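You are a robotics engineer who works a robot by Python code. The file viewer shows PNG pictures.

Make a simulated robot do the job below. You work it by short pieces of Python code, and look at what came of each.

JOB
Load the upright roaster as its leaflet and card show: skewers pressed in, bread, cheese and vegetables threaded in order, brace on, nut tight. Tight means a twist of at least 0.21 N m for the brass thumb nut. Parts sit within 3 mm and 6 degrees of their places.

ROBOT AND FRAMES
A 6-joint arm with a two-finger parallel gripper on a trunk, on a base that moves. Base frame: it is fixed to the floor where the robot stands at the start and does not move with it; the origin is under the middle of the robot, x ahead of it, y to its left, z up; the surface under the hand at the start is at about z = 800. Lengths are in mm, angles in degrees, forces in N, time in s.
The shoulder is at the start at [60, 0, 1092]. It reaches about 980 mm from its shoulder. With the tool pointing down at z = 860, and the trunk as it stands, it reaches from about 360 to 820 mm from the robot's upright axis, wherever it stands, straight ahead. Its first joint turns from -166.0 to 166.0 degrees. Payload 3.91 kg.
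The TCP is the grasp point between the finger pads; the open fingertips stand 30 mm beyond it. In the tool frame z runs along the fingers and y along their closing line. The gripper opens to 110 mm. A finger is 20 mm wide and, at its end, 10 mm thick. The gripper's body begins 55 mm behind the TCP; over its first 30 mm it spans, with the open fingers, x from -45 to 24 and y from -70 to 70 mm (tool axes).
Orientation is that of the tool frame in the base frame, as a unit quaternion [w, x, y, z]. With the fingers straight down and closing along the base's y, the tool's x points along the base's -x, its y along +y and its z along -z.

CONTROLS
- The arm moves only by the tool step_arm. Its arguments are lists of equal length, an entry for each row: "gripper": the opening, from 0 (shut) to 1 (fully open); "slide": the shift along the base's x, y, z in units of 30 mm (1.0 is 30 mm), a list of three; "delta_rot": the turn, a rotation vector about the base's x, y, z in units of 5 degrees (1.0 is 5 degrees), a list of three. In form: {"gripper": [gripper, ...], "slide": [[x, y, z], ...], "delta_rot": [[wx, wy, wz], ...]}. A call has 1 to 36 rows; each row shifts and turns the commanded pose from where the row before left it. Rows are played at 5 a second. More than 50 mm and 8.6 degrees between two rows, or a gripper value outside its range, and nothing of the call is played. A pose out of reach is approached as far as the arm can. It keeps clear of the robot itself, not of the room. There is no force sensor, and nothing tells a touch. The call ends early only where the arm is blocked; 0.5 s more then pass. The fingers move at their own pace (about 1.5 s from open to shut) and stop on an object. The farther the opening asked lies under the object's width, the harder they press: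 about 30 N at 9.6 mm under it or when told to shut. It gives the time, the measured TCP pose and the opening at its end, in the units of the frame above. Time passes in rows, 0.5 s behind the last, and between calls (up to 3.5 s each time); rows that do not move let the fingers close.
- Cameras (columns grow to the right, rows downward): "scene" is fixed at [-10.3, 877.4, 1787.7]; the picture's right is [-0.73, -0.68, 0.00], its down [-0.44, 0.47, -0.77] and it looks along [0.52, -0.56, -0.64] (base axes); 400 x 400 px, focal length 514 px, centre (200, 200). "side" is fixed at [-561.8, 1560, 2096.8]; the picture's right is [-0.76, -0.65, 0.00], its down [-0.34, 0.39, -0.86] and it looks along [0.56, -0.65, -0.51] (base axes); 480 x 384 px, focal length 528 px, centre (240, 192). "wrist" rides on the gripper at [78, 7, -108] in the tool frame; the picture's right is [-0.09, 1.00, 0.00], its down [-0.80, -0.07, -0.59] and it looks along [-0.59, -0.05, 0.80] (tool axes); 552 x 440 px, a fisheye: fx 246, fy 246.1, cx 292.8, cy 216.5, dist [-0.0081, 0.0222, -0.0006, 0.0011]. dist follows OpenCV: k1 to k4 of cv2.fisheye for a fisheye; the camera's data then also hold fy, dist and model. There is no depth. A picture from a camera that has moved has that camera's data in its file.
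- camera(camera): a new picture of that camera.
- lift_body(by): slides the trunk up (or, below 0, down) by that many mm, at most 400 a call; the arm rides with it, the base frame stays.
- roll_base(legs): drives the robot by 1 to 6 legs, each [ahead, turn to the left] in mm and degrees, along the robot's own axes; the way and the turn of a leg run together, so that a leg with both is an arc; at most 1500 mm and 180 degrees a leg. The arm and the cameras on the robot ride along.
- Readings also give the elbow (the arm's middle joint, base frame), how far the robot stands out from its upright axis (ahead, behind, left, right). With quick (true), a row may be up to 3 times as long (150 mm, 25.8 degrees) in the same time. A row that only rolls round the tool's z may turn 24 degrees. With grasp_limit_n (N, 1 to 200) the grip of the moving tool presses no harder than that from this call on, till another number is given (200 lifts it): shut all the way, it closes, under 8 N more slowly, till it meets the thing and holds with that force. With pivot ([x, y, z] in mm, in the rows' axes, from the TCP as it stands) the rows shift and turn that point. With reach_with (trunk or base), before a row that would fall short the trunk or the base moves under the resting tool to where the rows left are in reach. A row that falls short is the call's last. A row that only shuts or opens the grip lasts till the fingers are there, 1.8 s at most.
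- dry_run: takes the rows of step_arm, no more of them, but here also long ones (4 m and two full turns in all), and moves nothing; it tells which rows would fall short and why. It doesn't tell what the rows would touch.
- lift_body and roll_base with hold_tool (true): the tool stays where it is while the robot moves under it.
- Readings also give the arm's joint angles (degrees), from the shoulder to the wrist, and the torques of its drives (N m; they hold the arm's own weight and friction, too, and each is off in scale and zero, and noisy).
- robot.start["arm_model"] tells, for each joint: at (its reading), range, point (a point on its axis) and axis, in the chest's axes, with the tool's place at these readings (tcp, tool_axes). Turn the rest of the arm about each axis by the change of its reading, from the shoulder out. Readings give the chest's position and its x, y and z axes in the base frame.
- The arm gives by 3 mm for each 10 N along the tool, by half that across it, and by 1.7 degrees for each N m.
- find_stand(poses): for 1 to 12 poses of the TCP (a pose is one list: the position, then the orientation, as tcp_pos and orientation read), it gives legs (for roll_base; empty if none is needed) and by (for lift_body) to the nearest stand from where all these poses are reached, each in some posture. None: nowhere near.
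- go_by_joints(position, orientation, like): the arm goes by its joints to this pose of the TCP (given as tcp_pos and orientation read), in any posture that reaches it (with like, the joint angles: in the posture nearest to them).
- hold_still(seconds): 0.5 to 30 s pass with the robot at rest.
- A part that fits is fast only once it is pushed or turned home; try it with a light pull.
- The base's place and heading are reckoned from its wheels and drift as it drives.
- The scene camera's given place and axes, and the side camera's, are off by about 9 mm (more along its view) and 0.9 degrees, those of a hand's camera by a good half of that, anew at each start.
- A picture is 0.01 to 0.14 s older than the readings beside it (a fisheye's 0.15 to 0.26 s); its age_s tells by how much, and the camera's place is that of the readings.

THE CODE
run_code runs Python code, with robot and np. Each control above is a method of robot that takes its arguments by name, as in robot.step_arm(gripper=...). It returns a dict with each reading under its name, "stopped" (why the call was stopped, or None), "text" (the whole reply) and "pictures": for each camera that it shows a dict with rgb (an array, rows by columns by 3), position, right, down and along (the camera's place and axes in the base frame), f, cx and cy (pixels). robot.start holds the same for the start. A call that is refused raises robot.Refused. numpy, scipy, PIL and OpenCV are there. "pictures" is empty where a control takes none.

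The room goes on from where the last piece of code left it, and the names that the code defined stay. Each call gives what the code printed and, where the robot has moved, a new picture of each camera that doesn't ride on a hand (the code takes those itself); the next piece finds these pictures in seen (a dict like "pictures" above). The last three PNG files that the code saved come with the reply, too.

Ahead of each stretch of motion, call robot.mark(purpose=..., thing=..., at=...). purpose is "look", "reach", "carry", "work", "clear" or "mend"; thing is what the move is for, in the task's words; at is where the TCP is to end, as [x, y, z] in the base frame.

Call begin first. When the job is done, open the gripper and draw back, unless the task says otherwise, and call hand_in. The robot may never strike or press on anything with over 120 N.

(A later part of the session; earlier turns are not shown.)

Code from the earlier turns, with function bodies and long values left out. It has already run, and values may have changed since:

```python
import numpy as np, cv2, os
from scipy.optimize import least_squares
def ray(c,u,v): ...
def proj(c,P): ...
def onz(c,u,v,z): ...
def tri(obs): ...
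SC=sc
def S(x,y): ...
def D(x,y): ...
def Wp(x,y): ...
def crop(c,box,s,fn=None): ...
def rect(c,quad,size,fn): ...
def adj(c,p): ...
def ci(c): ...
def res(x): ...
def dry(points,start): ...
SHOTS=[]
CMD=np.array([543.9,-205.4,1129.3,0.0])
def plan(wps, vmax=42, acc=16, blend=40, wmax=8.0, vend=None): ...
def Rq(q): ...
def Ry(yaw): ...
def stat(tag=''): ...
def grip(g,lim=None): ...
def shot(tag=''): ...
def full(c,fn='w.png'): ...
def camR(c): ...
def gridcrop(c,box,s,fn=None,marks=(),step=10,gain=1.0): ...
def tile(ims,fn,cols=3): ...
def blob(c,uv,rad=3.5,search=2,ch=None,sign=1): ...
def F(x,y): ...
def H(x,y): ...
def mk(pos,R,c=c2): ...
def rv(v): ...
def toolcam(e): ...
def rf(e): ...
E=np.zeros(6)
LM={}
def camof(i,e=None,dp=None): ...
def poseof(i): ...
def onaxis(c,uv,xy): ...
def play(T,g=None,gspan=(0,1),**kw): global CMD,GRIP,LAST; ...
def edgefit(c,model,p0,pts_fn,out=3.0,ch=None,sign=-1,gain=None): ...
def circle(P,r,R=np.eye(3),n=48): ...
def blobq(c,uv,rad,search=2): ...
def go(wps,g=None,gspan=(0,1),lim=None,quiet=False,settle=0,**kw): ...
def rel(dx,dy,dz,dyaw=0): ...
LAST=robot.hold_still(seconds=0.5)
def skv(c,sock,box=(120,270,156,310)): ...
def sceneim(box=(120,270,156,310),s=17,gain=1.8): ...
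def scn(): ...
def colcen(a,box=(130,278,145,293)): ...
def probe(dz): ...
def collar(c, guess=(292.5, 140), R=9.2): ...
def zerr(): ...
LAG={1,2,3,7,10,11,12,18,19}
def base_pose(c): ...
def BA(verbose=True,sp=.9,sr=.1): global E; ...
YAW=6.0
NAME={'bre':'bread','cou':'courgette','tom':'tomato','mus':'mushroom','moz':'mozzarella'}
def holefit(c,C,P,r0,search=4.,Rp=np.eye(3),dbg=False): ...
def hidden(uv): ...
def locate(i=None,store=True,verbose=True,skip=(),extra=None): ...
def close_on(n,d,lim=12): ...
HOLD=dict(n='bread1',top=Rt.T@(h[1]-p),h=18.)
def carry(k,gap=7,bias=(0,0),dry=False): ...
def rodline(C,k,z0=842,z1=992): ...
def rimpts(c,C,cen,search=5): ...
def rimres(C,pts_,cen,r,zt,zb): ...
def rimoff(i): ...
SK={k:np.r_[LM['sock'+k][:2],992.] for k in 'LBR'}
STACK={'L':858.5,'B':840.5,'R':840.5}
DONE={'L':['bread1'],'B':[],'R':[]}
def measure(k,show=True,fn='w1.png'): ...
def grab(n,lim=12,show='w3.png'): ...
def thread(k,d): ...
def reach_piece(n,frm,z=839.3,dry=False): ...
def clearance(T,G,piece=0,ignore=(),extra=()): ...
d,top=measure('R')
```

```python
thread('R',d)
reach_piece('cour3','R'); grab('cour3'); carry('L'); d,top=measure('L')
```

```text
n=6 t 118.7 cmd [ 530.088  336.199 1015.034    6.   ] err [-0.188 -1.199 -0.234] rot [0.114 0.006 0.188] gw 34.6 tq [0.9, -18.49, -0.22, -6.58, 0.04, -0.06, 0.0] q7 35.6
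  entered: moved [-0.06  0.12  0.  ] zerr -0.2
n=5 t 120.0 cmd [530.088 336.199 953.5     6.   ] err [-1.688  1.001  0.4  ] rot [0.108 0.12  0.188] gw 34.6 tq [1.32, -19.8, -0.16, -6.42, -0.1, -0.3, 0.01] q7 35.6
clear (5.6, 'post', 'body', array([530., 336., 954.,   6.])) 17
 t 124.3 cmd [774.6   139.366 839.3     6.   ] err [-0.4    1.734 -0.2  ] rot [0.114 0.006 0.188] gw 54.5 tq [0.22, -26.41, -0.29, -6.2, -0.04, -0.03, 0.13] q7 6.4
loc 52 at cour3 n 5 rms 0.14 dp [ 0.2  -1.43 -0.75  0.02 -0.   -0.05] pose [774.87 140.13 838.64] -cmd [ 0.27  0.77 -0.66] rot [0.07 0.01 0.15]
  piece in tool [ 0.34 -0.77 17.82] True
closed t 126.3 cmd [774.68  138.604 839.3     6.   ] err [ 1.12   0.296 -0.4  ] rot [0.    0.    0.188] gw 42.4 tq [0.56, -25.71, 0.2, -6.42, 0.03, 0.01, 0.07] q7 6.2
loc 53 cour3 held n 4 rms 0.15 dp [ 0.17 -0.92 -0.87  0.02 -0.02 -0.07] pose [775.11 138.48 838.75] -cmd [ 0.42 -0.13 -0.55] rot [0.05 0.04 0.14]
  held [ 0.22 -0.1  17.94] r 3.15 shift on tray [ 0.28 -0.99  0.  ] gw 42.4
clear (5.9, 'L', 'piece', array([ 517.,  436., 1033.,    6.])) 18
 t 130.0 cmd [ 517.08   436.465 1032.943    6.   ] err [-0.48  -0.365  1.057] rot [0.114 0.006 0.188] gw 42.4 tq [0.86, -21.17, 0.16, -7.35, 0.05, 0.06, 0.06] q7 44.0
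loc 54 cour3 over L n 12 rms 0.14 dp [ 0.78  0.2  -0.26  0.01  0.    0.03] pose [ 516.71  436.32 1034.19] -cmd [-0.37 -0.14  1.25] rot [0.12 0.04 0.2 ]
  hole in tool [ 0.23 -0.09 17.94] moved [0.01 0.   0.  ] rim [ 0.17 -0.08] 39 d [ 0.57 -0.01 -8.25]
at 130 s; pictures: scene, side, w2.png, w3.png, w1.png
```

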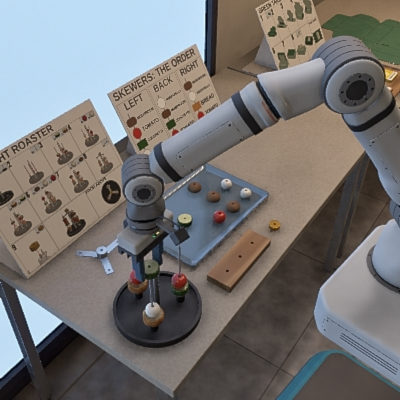

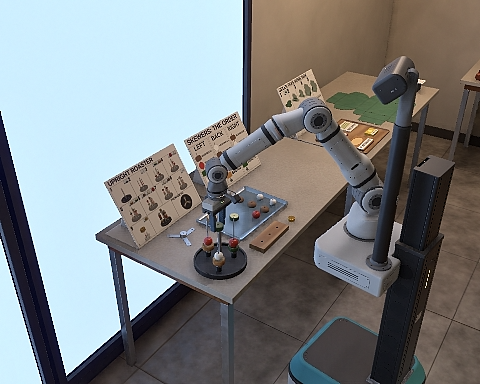

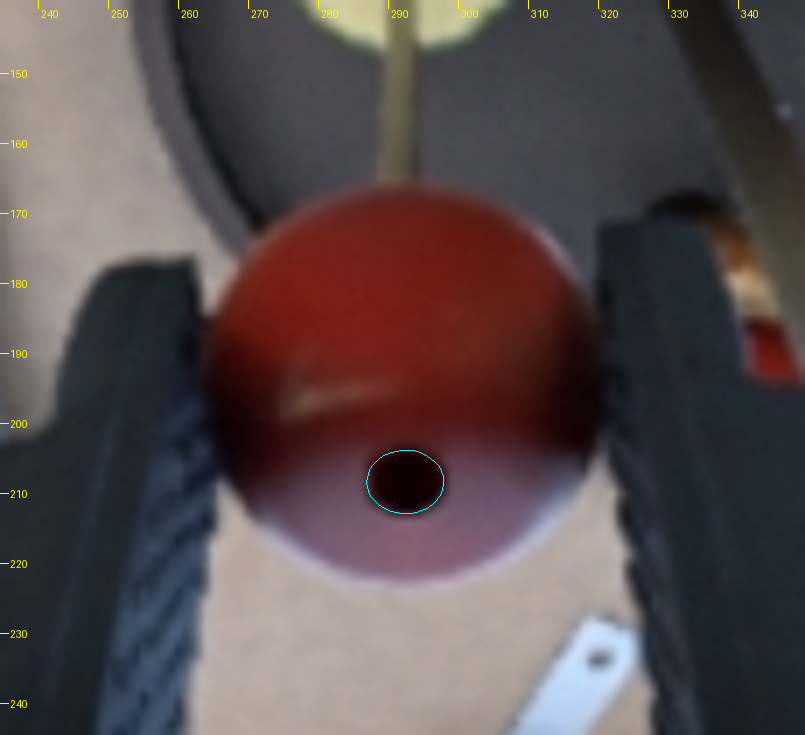

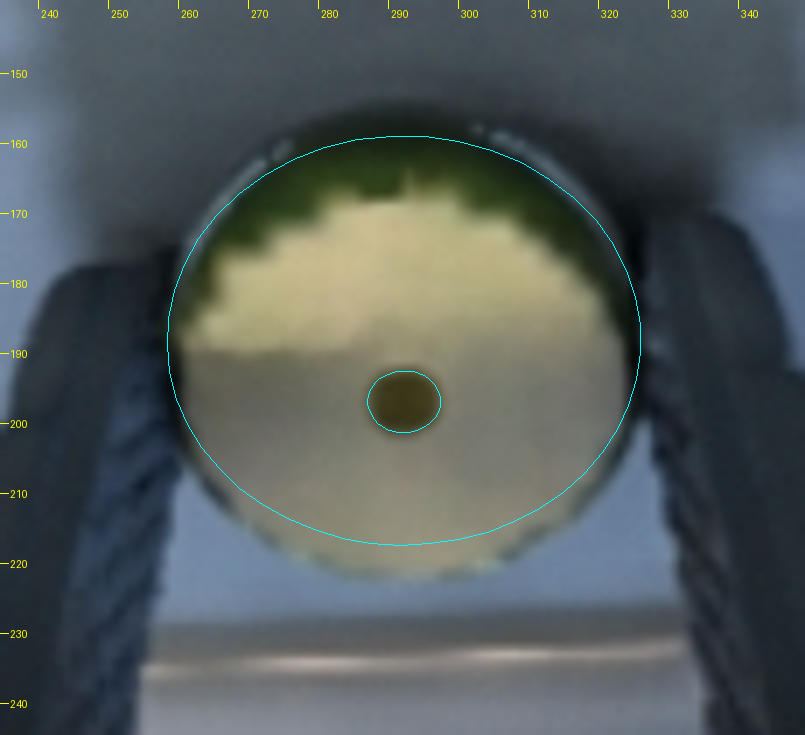

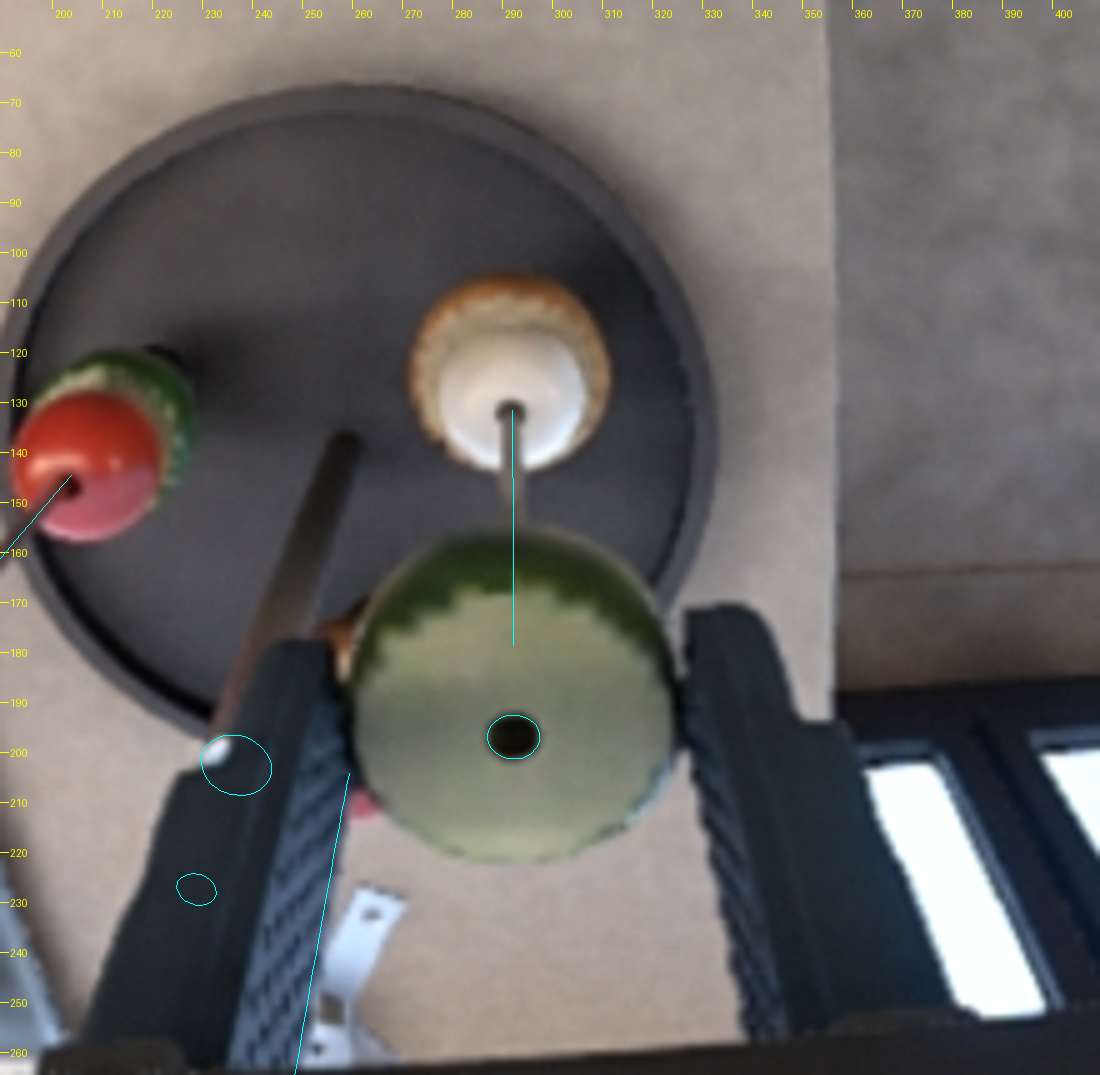

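```python
thread('L',d)
reach_piece('cour2','L'); grab('cour2',show=None); carry('B'); d,top=measure('B')
```

```text
n=6 t 131.3 cmd [ 517.65   436.453 1013.691    6.   ] err [-0.55   1.047 -0.691] rot [0.    0.    0.188] gw 42.4 tq [0.7, -20.83, -0.02, -7.04, 0.02, -0.01, 0.11] q7 44.0
  entered: moved None zerr -0.7
Traceback (most recent call last):
  File "code58", line 2, in <module>
    thread('L',d)
    ~~~~~~^^^^^^^
  File "code50", line 14, in thread
    assert mv is not None and np.linalg.norm(mv)<.7 and zerr()<2.2
           ^^^^^^^^^^^^^^^^^^^^^^^^^^^^^^^^^^^^^^^^^^^^^^^^^^^^^^^
AssertionError
at 131 s; pictures: scene, side, w2.png
```

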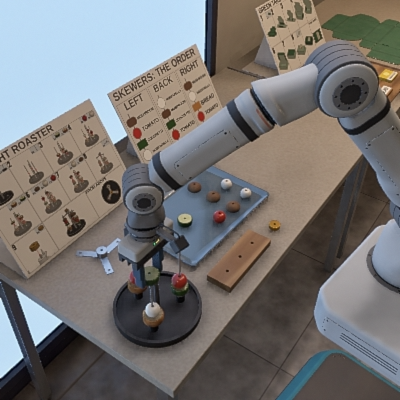

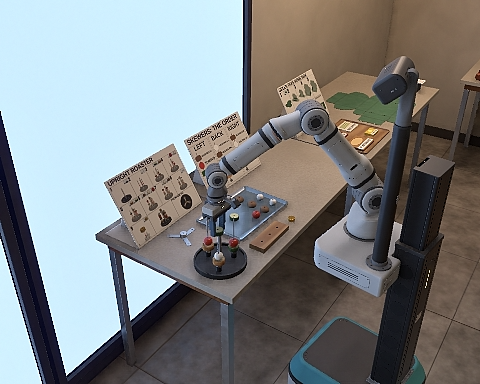

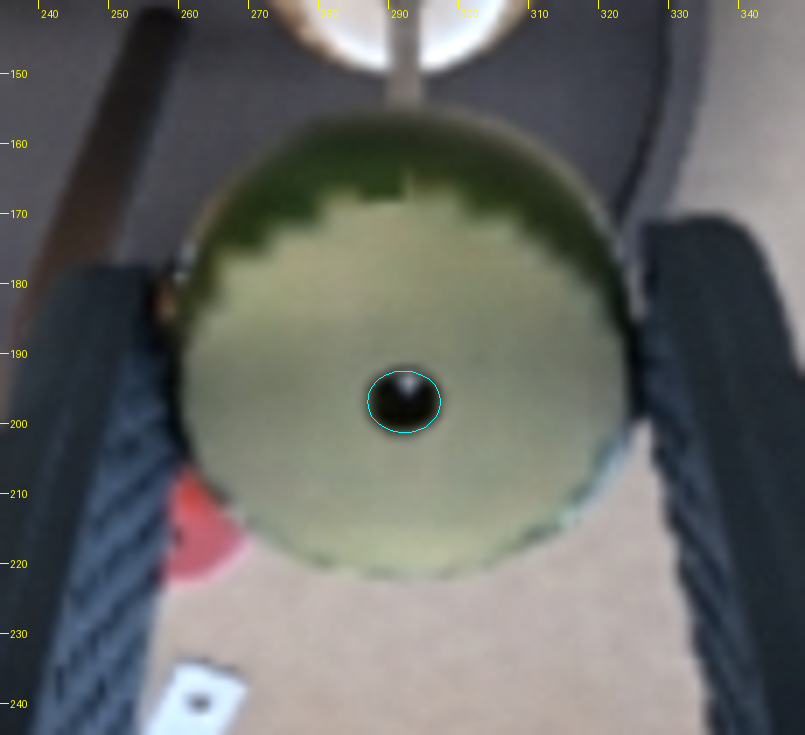

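```python
def slide(k):
    n=HOLD['n']; bot=HOLD['top'][2]+HOLD['h']; zend=max(943.5 if k=='B' else 953.5,STACK[k]+bot+1.5)
    go([[CMD[0],CMD[1],zend,YAW]],vmax=24 if zend<954 else 18,acc=9 if zend<954 else 6)
    robot.mark(purpose='clear',thing=NAME[n[:3]],at=[float(CMD[0]),float(CMD[1]),1045.])
    w=LAST['grip_width']; play(CMD[None,:].copy(),[round(w+12)])
    STACK[k]+=HOLD['h']; DONE[k].append(n)
def thread(k,d):
    n=HOLD['n']; bot=HOLD['top'][2]+HOLD['h']; zend=max(943.5 if k=='B' else 953.5,STACK[k]+bot+1.5)
    robot.mark(purpose='work',thing=NAME[n[:3]],at=[float(CMD[0]+d[0]),float(CMD[1]+d[1]),float(zend)])
    if np.hypot(*d[:2])>2.0:
        go([rel(d[0],d[1],-1)],vmax=5,acc=3,settle=2); d,top=measure(k); assert np.hypot(*d[:2])<2.0
    if np.hypot(*d[:2])<.5: d=np.r_[0,0,d[2]]
    go([rel(d[0],d[1],-1.5),rel(d[0],d[1],d[2]-min(11,HOLD['h']-8.5))],vmax=7,acc=3.5,blend=2,settle=1)
    c=shot(n+' entered'); LAG.add(len(SHOTS)-1); h=holefit(c,toolcam(E),HOLD['top'],3.,search=4)
    mv=None if h is None else h[1]-HOLD['top']; print('  entered: moved',None if mv is None else mv.round(2),'zerr %.1f'%zerr())
    ok=mv is not None and np.linalg.norm(mv)<.7 and zerr()<2.2
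    if not ok: gridcrop(c,(235,140,350,245),7,'w2.png',gain=1.2,marks=[proj(toolcam(E),circle(HOLD['top'],3.1))])
    assert ok
    slide(k)
slide('L')
reach_piece('cour2','L'); grab('cour2',show=None); carry('B'); d,top=measure('B')
```

```text
n=5 t 132.7 cmd [517.65  436.453 953.5     6.   ] err [-0.45   0.247  0.1  ] rot [0.    0.    0.188] gw 42.4 tq [0.54, -21.96, 0.12, -7.33, -0.05, 0.07, 0.11] q7 43.9
clear (5.6, 'post', 'body', array([518., 436., 954.,   6.])) 18
 t 137.3 cmd [704.694 134.156 839.3     6.   ] err [-0.294 -1.556 -0.   ] rot [0.114 0.006 0.188] gw 54.4 tq [0.46, -23.85, 0.22, -5.07, -0.03, -0.03, 0.11] q7 7.1
loc 56 at cour2 n 5 rms 0.10 dp [ 0.63 -0.12 -0.77  0.03  0.02  0.  ] pose [704.7  132.92 838.08] -cmd [ 0.   -1.24 -1.22] rot [0.14 0.06 0.19]
  piece in tool [-0.12  1.21 17.18] True
closed t 138.3 cmd [704.567 135.363 839.3     6.   ] err [ 0.233 -1.263  0.7  ] rot [0.    0.    0.188] gw 41.8 tq [0.66, -23.06, 0.07, -6.1, 0.06, 0.02, 0.13] q7 7.3
loc 57 cour2 held n 4 rms 0.13 dp [-0.1   0.2  -1.41  0.05  0.02 -0.01] pose [704.03 133.71 839.15] -cmd [-0.54 -1.65 -0.15] rot [0.07 0.05 0.2 ]
  held [-0.59 -0.01 18.25] r 3.13 shift on tray [-0.1  -0.37  0.  ] gw 41.8
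clear (6.3, 'B', 'piece', array([ 608.,  397., 1033.,    6.])) 15
 t 141.6 cmd [ 608.5    397.037 1033.253    6.   ] err [-1.9   -2.037  2.847] rot [0.    0.    0.188] gw 41.8 tq [0.31, -23.48, -0.44, -7.76, 0.0, 0.17, 0.08] q7 34.8
loc 58 cour2 over B n 10 rms 0.11 dp [ 0.08  0.07 -0.1   0.03  0.   -0.01] pose [ 607.77  396.03 1036.35] -cmd [-0.73 -1.01  3.09] rot [0.08 0.01 0.22]
  hole in tool [-0.58 -0.07 18.25] moved [ 0.01 -0.06  0.  ] rim [-0.03 -0.25] 67 d [  0.71   0.76 -10.09]
at 142 s; pictures: scene, side, w1.png
```

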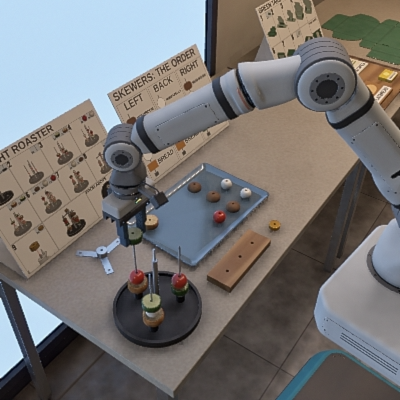

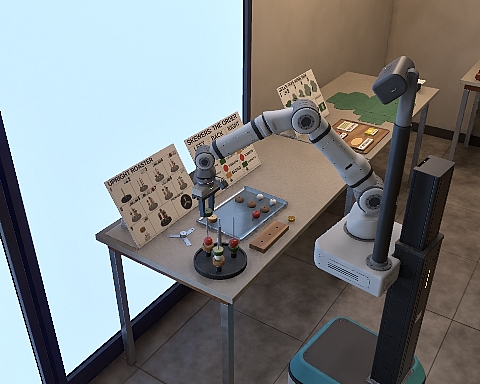

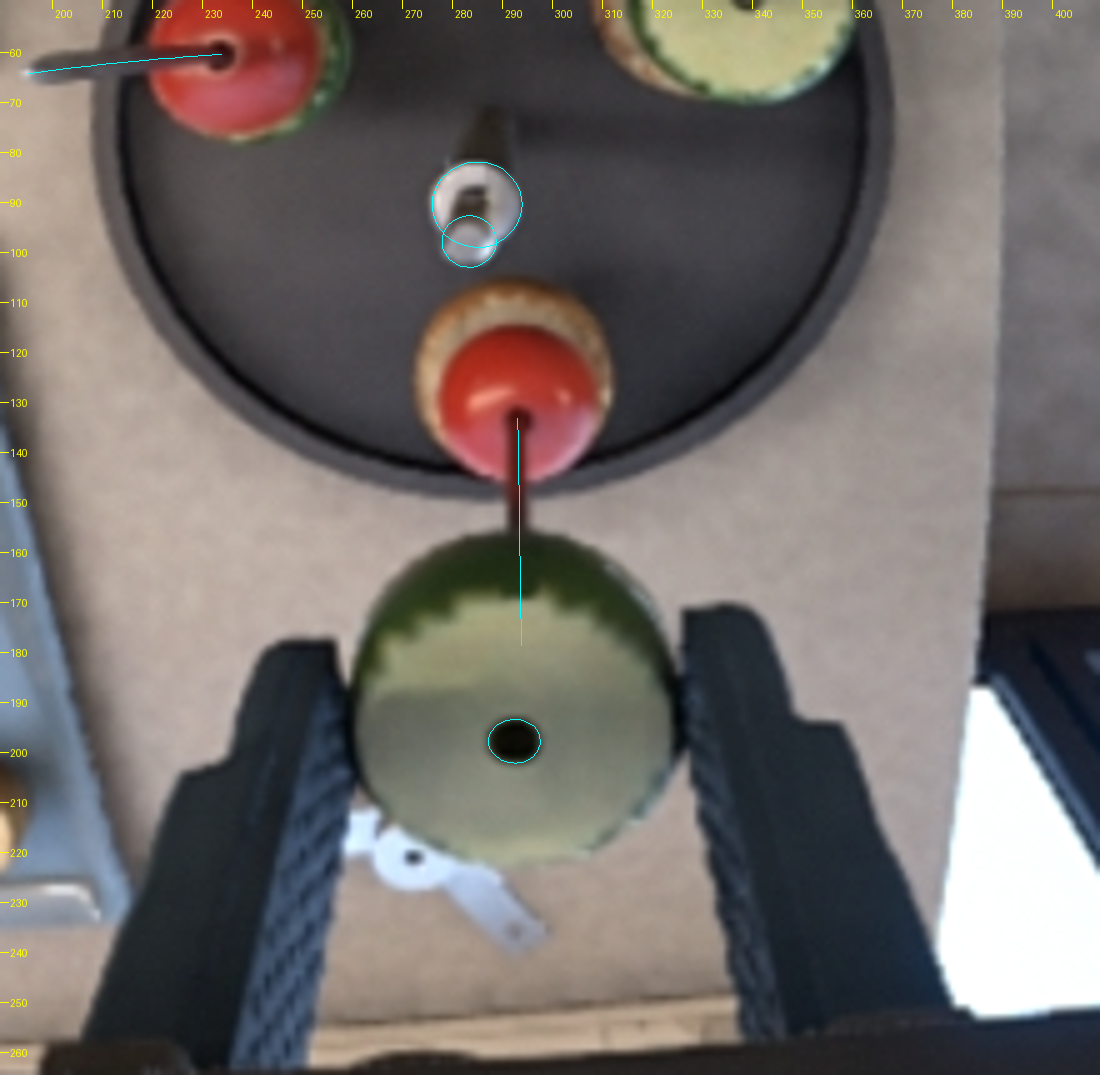

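```python
thread('B',d)
reach_piece('bread3','B'); grab('bread3',show=None); carry('R'); d,top=measure('R')
```

```text
n=6 t 143.2 cmd [ 609.208  397.8   1015.659    6.   ] err [-1.508 -0.9    0.441] rot [0.    0.    0.188] gw 41.8 tq [0.77, -23.23, 0.2, -7.41, 0.1, -0.01, 0.12] q7 34.9
  entered: moved [ 0.01 -0.06  0.  ] zerr 0.4
n=6 t 145.0 cmd [609.208 397.8   943.5     6.   ] err [-1.008 -1.1    1.7  ] rot [0.    0.    0.188] gw 41.8 tq [0.34, -23.16, -0.03, -7.71, -0.05, 0.13, 0.14] q7 34.8
clear (6.5, 'B', 'body', array([609., 398., 944.,   6.])) 17
 t 149.2 cmd [769.478 205.203 839.3     6.   ] err [ 1.222  1.197 -0.3  ] rot [0.114 0.006 0.188] gw 59.2 tq [0.74, -27.0, -0.23, -6.42, 0.0, -0.06, 0.09] q7 12.0
loc 60 at bread3 n 2 rms 0.05 dp [ 0.01 -0.69 -0.64 -0.   -0.    0.02] pose [770.5  204.8  838.62] -cmd [ 1.02 -0.4  -0.68] rot [0.13 0.03 0.25]
  piece in tool [ 0.94  0.49 15.69] True
closed t 150.6 cmd [769.478 205.203 839.3     6.   ] err [1.022 0.697 0.2  ] rot [0.108 0.12  0.188] gw 45.8 tq [0.15, -26.68, -0.49, -7.02, 0.03, 0.09, 0.14] q7 12.0
loc 61 bread3 held n 1 rms 0.03 dp [ 0.04  0.4  -0.6   0.01  0.    0.  ] pose [770.56 205.99 839.49] -cmd [1.08 0.79 0.19] rot [0.1  0.1  0.18]
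  held [ 0.89 -0.08 16.56] r 3.16 shift on tray [0.18 0.64 0.  ] gw 45.8
clear (6.6, 'R', 'piece', array([ 530.,  337., 1034.,    6.])) 15
 t 153.7 cmd [ 530.069  336.699 1033.563    6.   ] err [ 0.231 -0.999 -0.363] rot [0.108 0.12  0.188] gw 45.8 tq [1.05, -18.17, 0.38, -7.02, 0.01, 0.07, 0.05] q7 35.4
loc 62 bread3 over R n 10 rms 0.09 dp [ 0.34  0.12 -0.47  0.02  0.01  0.03] pose [ 530.45  336.23 1033.95] -cmd [ 0.38 -0.47  0.39] rot [0.12 0.09 0.21]
  hole in tool [ 0.88 -0.09 16.56] moved [-0.   -0.01  0.  ] rim [0.17 0.09] 37 d [-0.16  0.49 -7.39]
at 154 s; pictures: scene, side, w1.png
```

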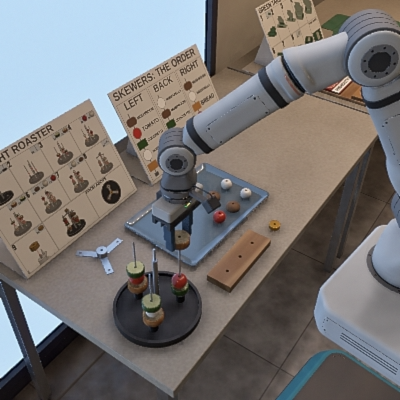

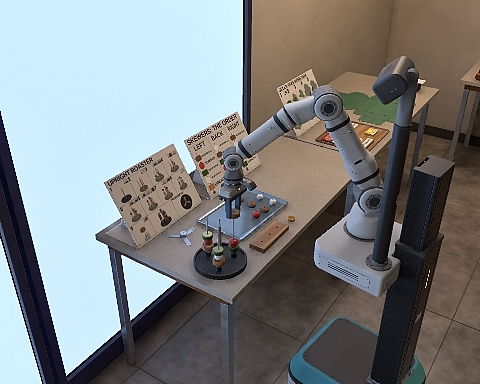

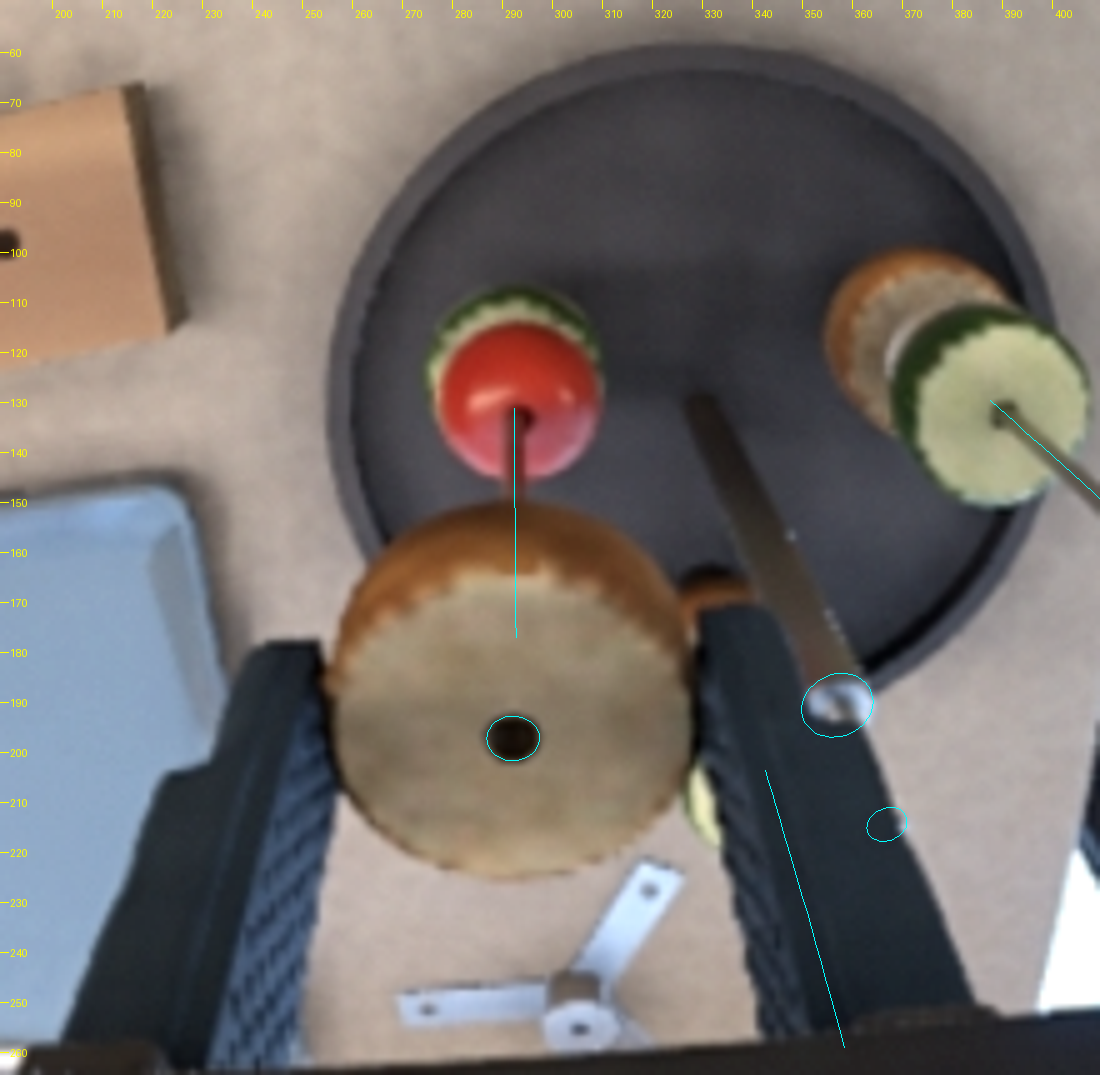

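```python
print('L3',onaxis(camof(62),(390.3,132.3),SK['L'][:2]),'L2',onaxis(camof(50),(383.5,127.5),SK['L'][:2]),'L1',onaxis(camof(38),(378,121),SK['L'][:2]))
print('R2',onaxis(camof(54),(202.8,146.6),SK['R'][:2]),'R1',onaxis(camof(42),(211,139.8),SK['R'][:2]))
# calibrate the scene camera on the map
sob={'nut':S(961,782),'bread1':S(664,850),'bread2':S(592,808),'bread3':S(525,770),'cour1':S(717,802),'cour2':S(647,765),'cour3':S(579,727),'sockB':S(484,1018),'sockR':S(631,1031),'sockL':S(538,1132),'moz1':S(861,663),'moz2':S(793,632),'moz3':S(727,600),'tom1':S(770,746),'tom2':S(700,708),'tom3':S(632,674),'mush1':S(817,710),'mush2':S(747,676),'mush3':S(681,643)}
sob={n:blob(SC,o[1:],rad=2.2,search=1) for n,o in sob.items()}; sob['posttop']=np.array([105+392/8-.5,225+191/8-.5]); sob['postsh']=np.array([105+401/8-.5,225+287/8-.5])
s=least_squares(lambda x:np.r_[np.concatenate([(proj(adj(SC,x),LM[n])-u)/.3 for n,u in sob.items()]),x[:3]/8,x[3:]/1.],np.zeros(6),loss='soft_l1'); SCa=adj(SC,s.x); print(s.x,np.median(np.abs(s.fun))*.3)
def sceneview(box=(115,232,205,340),s_=11,fn='w2.png',marks=()):
    c=dict(SCa); c['rgb']=robot.camera(camera='scene')['pictures']['scene']['rgb']; return gridcrop(c,box,s_,fn,marks=marks,gain=1.35)
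DIM={'bre':(46,20),'cou':(42,18),'tom':(34.5,30),'mus':(41,20),'moz':(31.5,26)}
STACK={k:840.5+sum(DIM[n[:3]][1] for n in DONE[k]) for k in 'LBR'}; print(STACK,DONE); HOLD['h']=20
sceneview(marks=[proj(SCa,circle([*SK[k][:2],STACK[k]],3 if k=='R' else 20)) for k in 'LBR'])
```

```text
L3 [517.04  436.236 907.07 ] L2 [515.231 437.41  885.971] L1 [516.388 436.649 859.96 ]
R2 [529.62  336.917 889.55 ] R1 [529.801 337.099 860.684]
[ 0.228  9.854  0.14   0.16   1.298 -0.895] 0.10435887599314242
{'L': 904.5, 'B': 908.5, 'R': 888.5} {'L': ['bread1', 'moz3', 'cour3'], 'B': ['bread2', 'tom3', 'cour2'], 'R': ['cour1', 'tom2']}
at 154 s; pictures: w2.png
```

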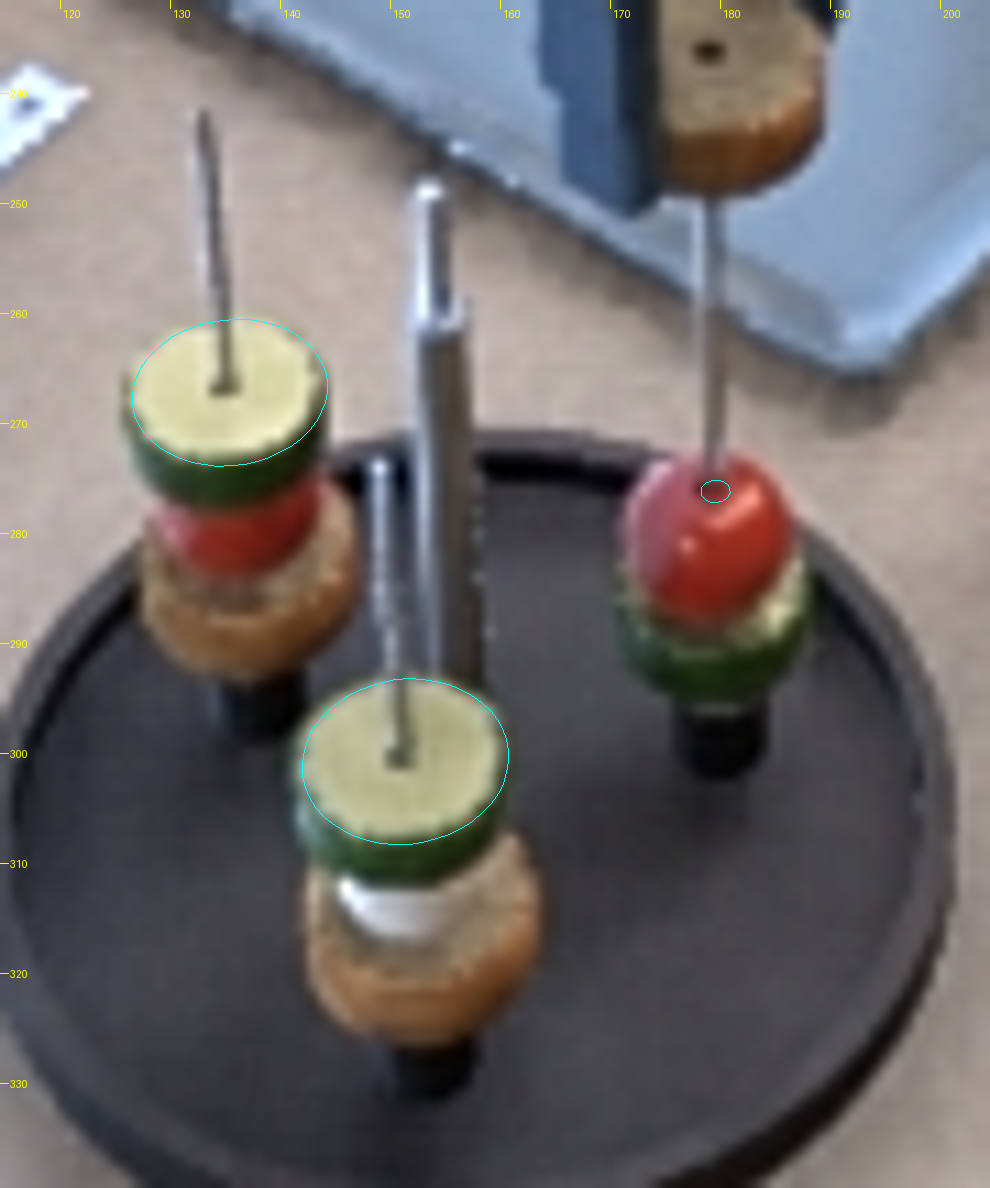

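```python
d[2]+=2
thread('R',d)
reach_piece('tom1','R',z=839.5); grab('tom1',show=None); carry('L',gap=6); d,top=measure('L')
```

```text
n=5 t 154.8 cmd [ 529.913  337.191 1017.171    6.   ] err [-0.813  0.409 -0.071] rot [0.114 0.006 0.188] gw 45.8 tq [-0.14, -18.25, -0.13, -6.43, 0.06, 0.03, 0.13] q7 35.6
  entered: moved [-0.01 -0.06  0.  ] zerr -0.1
n=5 t 156.3 cmd [529.913 337.191 953.5     6.   ] err [-0.713 -0.291 -0.6  ] rot [-0.006  0.114  0.188] gw 45.5 tq [0.79, -19.63, -0.14, -5.98, 0.2, 0.01, 0.07] q7 35.6
clear (5.6, 'post', 'body', array([530., 337., 954.,   6.])) 16
 t 160.6 cmd [639.722  63.031 839.5     6.   ] err [-1.022 -1.031 -2.5  ] rot [-0.102 -0.235  0.074] gw 47.3 tq [0.23, -21.39, -0.34, -4.5, -0.04, 0.07, 0.12] q7 1.1
loc 64 at tom1 n 3 rms 0.05 dp [-0.52 -0.23 -1.1   0.01  0.    0.  ] pose [637.84  62.14 837.14] -cmd [-1.88 -0.89 -2.36] rot [-0.08 -0.18  0.13]
  piece in tool [-1.95  0.7   4.19] True
closed t 162.0 cmd [639.722  63.031 839.5     6.   ] err [-2.822 -0.031 -1.5  ] rot [-0.108 -0.12   0.074] gw 35.5 tq [0.23, -20.95, 0.07, -4.52, -0.04, 0.08, 0.13] q7 1.2
loc 65 tom1 held n 2 rms 0.12 dp [ 0.19 -1.26 -0.48  0.02  0.    0.  ] pose [637.53  61.83 837.28] -cmd [-2.19 -1.2  -2.22] rot [-0.04 -0.11  0.17]
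  held [-1.53 -0.13  4.34] r 3.10 shift on tray [-0.65 -1.16  0.  ] gw 35.5
clear (5.3, 'L', 'piece', array([ 515.,  436., 1032.,    6.])) 17
 t 165.6 cmd [ 515.331  436.312 1032.337    6.   ] err [ 0.869 -3.012 -1.237] rot [-0.102 -0.235  0.074] gw 35.5 tq [0.61, -21.13, 0.0, -7.77, 0.0, 0.11, 0.09] q7 44.1
loc 66 tom1 over L n 9 rms 0.12 dp [ 0.41  0.25 -0.48  0.05 -0.01  0.07] pose [ 516.36  434.41 1031.88] -cmd [ 1.03 -1.9  -0.46] rot [-0.01 -0.13  0.18]
  hole in tool [-1.58 -0.08  4.34] moved [-0.04  0.05  0.  ] rim [0.39 0.04] 31 d [-0.75  1.89 -5.54]
at 166 s; pictures: scene, side, w1.png
```

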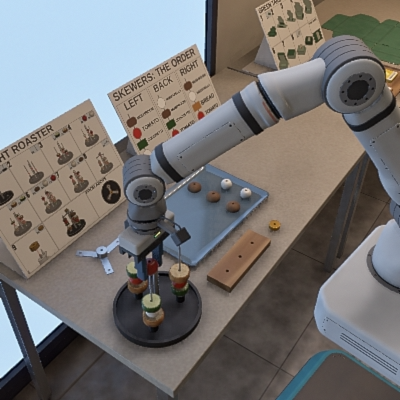

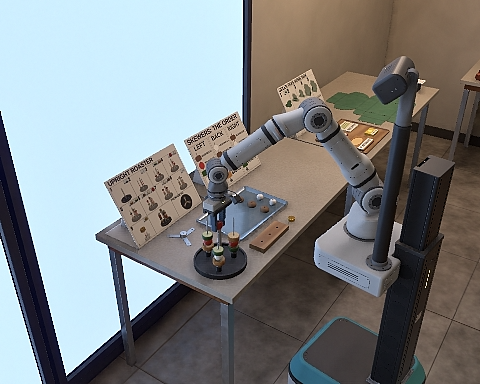

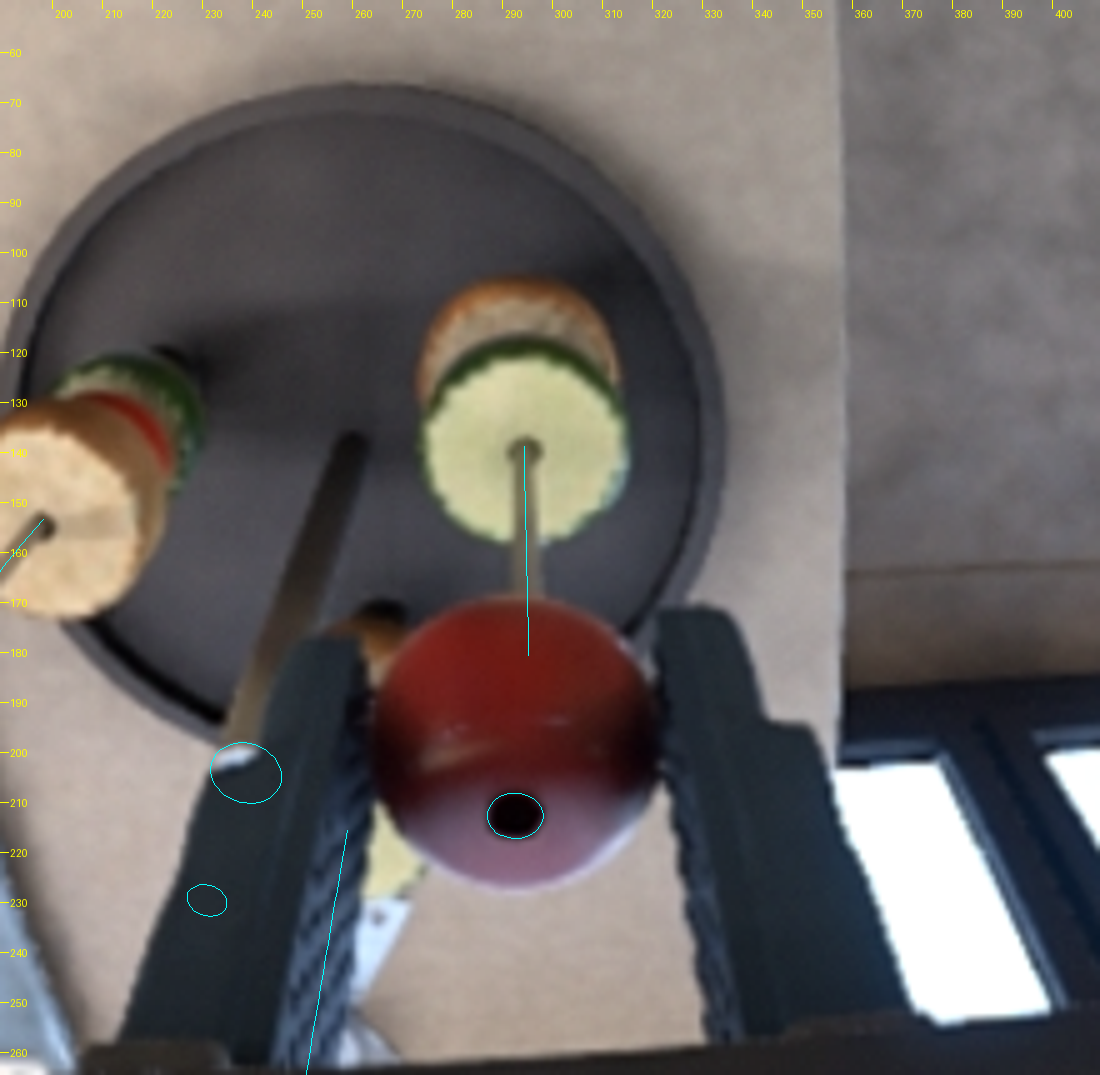

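```python
thread('L',d)
reach_piece('mush3','L',z=837.5); grab('mush3')
```

```text
n=4 t 166.6 cmd [ 514.576  438.198 1031.337    6.   ] err [-0.276 -2.398  0.563] rot [-0.102 -0.235  0.074] gw 35.5 tq [0.25, -20.27, -0.07, -7.72, 0.04, -0.07, 0.16] q7 44.4
loc 67 tom1 over L n 9 rms 0.11 dp [ 0.58  0.8  -0.47  0.05  0.01  0.06] pose [ 514.88  436.4  1031.75] -cmd [ 0.3  -1.8   0.41] rot [-0.03 -0.16  0.21]
  hole in tool [-1.58 -0.07  4.34] moved [-0.05  0.06  0.  ] rim [ 0.21 -0.25] 31 d [ 0.52 -0.39 -5.41]
n=5 t 167.8 cmd [ 515.1    437.809 1014.922    6.   ] err [-2.    -1.209  1.478] rot [-0.102 -0.235  0.074] gw 35.5 tq [0.73, -20.17, -0.3, -7.71, 0.28, 0.13, 0.05] q7 44.6
  entered: moved [-0.04  0.04  0.  ] zerr 1.5
n=5 t 169.3 cmd [515.1   437.809 953.5     6.   ] err [-0.1   -2.109 -0.6  ] rot [-0.108 -0.12   0.074] gw 35.5 tq [0.32, -22.49, -0.26, -6.58, 0.04, -0.07, 0.11] q7 44.4
clear (5.6, 'post', 'body', array([515., 438., 954.,   6.])) 21
 t 174.3 cmd [784.723   7.488 837.5     6.   ] err [-0.923  0.712 -0.9  ] rot [-0.12   0.108  0.188] gw 53.7 tq [0.99, -25.16, 0.22, -6.48, 0.0, 0.11, 0.09] q7 -5.2
loc 69 at mush3 n 3 rms 0.24 dp [-0.19 -0.8  -0.51  0.01 -0.02 -0.06] pose [783.29   7.65 836.12] -cmd [-1.44  0.17 -1.38] rot [-0.16  0.13  0.18]
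  piece in tool [-1.38 -0.09 13.31] True
closed t 175.6 cmd [784.723   7.488 837.5     6.   ] err [-1.823  0.812 -0.4  ] rot [0.    0.    0.423] gw 42.6 tq [0.58, -24.88, -0.03, -6.39, -0.06, 0.05, 0.13] q7 -5.5
loc 70 mush3 held n 2 rms 0.06 dp [ 0.7  -0.62 -0.89  0.   -0.01  0.02] pose [782.85   7.57 836.69] -cmd [-1.87  0.08 -0.81] rot [-0.08 -0.04  0.32]
  held [-1.2  -0.05 13.89] r 3.18 shift on tray [-0.66  0.14  0.  ] gw 42.6
at 176 s; pictures: scene, side, w1.png, w3.png
```

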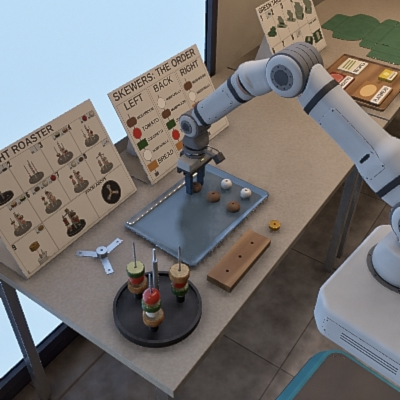

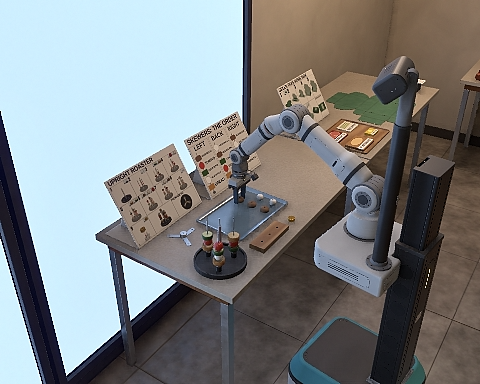

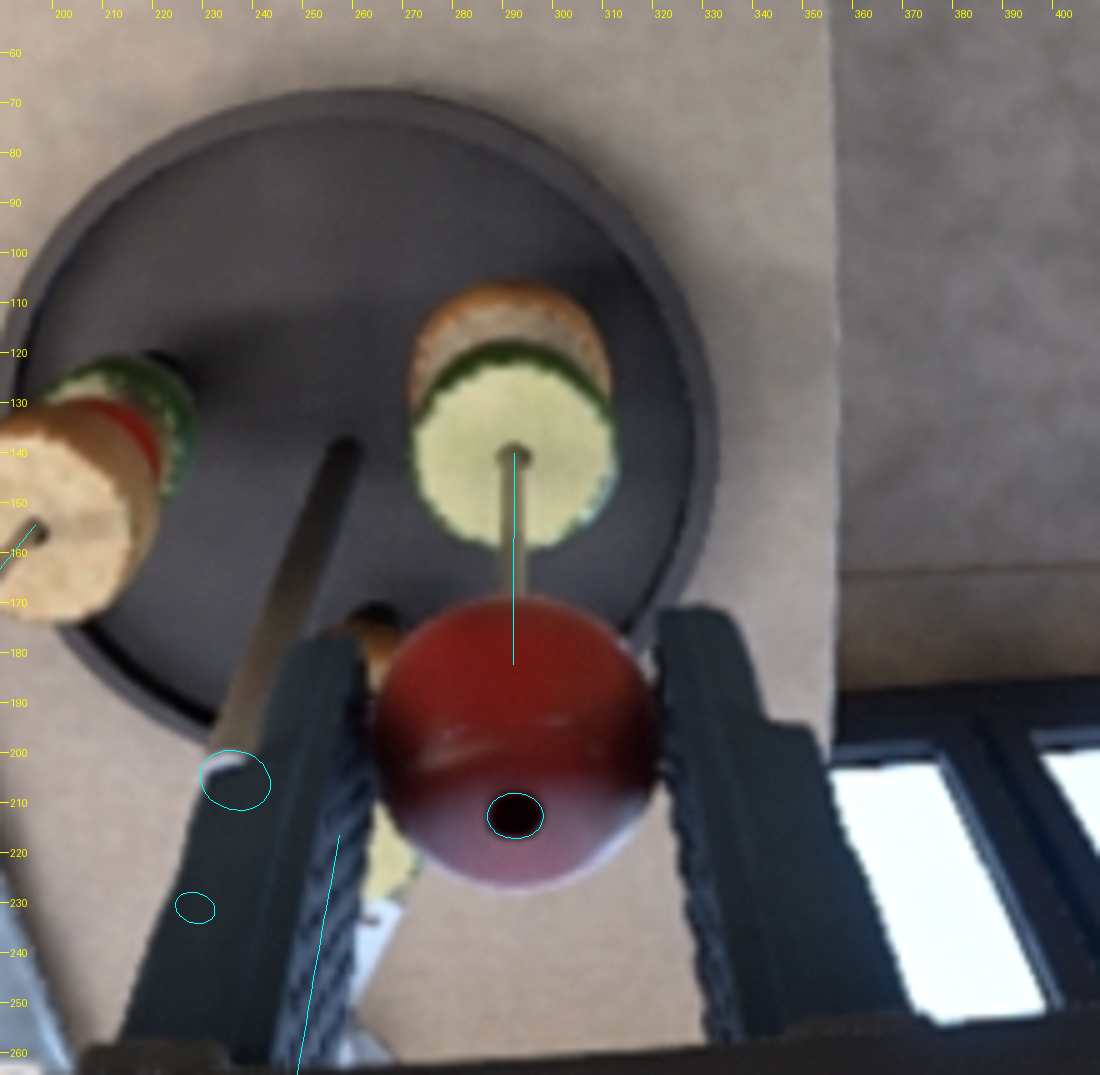

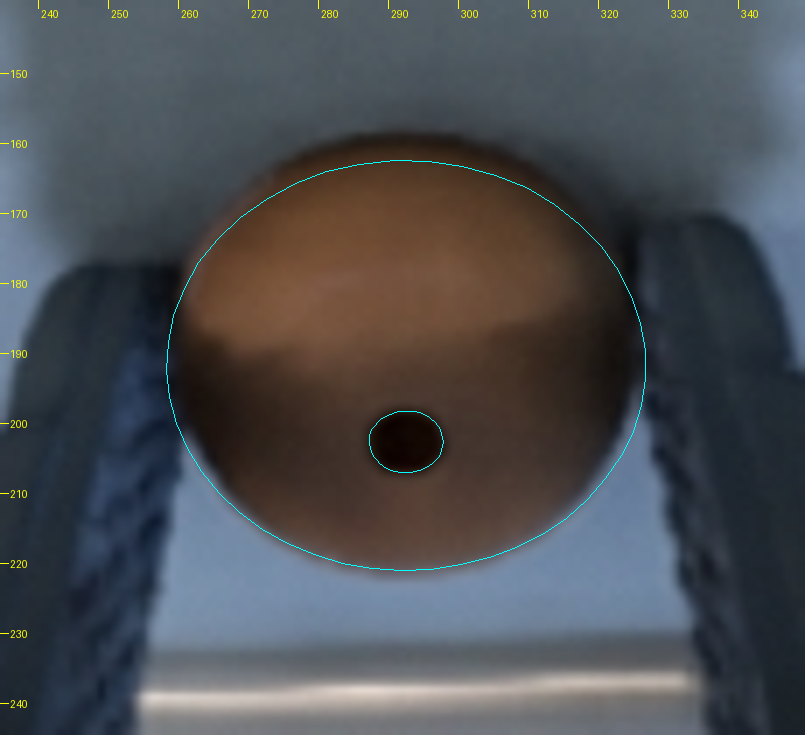

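```python
carry('B',gap=6); d,top=measure('B')
```

```text
clear (4.9, 'B', 'piece', array([ 608.,  397., 1032.,    6.])) 18
 t 179.3 cmd [ 607.88   397.008 1031.895    6.   ] err [-1.08  -1.308  2.305] rot [0.114 0.006 0.423] gw 42.6 tq [0.52, -22.97, 0.05, -7.58, -0.03, 0.04, 0.09] q7 35.0
loc 71 mush3 over B n 7 rms 0.09 dp [ 0.6   0.02  0.38 -0.04 -0.03 -0.03] pose [ 606.86  395.08 1034.59] -cmd [-1.02 -1.92  2.69] rot [-0.04 -0.04  0.3 ]
  hole in tool [-1.22 -0.08 13.89] moved [-0.01 -0.03  0.  ] rim [-0.09 -0.2 ] 45 d [ 0.9   1.77 -8.69]
at 179 s; pictures: scene, side, w1.png
```

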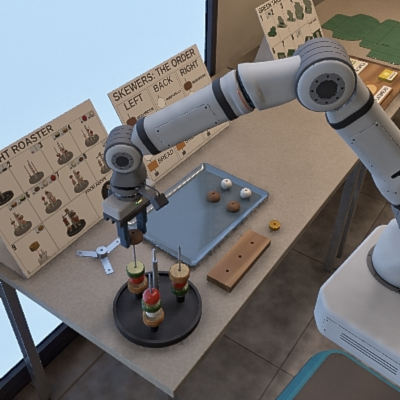

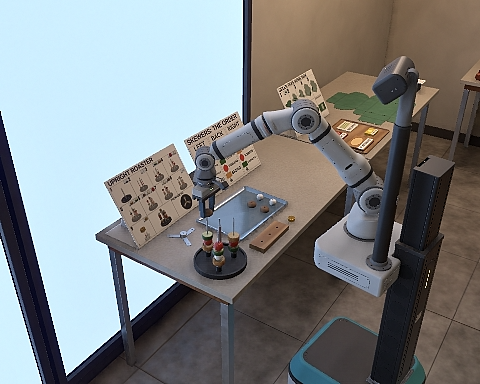

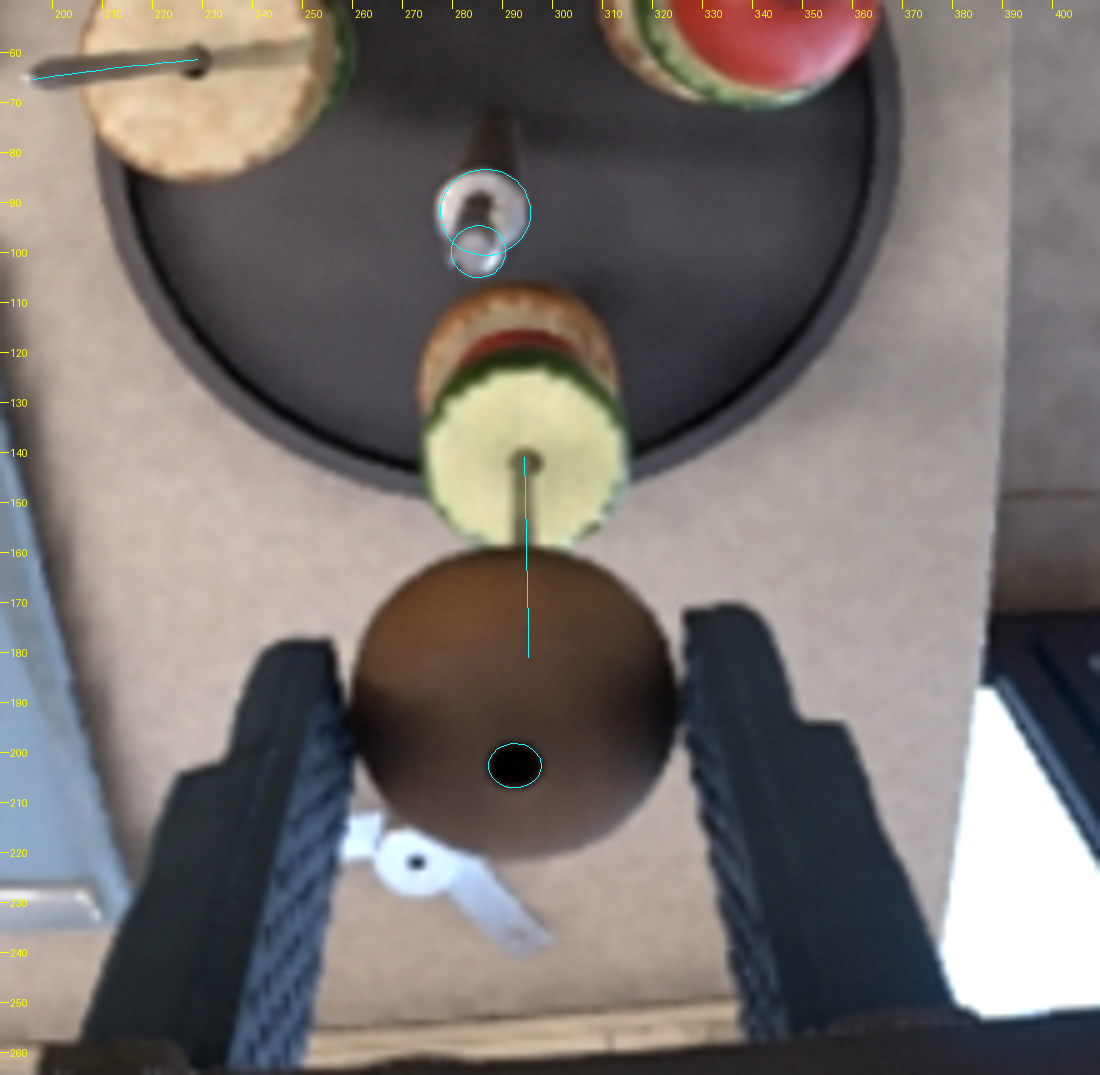

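```python
d[1]=1.55
thread('B',d)
reach_piece('moz2','B',z=838.5); grab('moz2',show=None); carry('R',gap=6); d,top=measure('R')
```

```text
n=6 t 180.6 cmd [ 608.776  398.558 1012.202    6.   ] err [ 0.224 -0.458  2.398] rot [0.    0.    0.423] gw 42.6 tq [0.38, -22.58, 0.07, -7.36, -0.1, 0.01, 0.13] q7 35.1
  entered: moved [-0.02 -0.04  0.  ] zerr 2.4
Traceback (most recent call last):
  File "code65", line 3, in <module>
    thread('B',d)
    ~~~~~~^^^^^^^
  File "code59", line 19, in thread
    assert ok
           ^^
AssertionError
at 181 s; pictures: scene, side, w2.png
```

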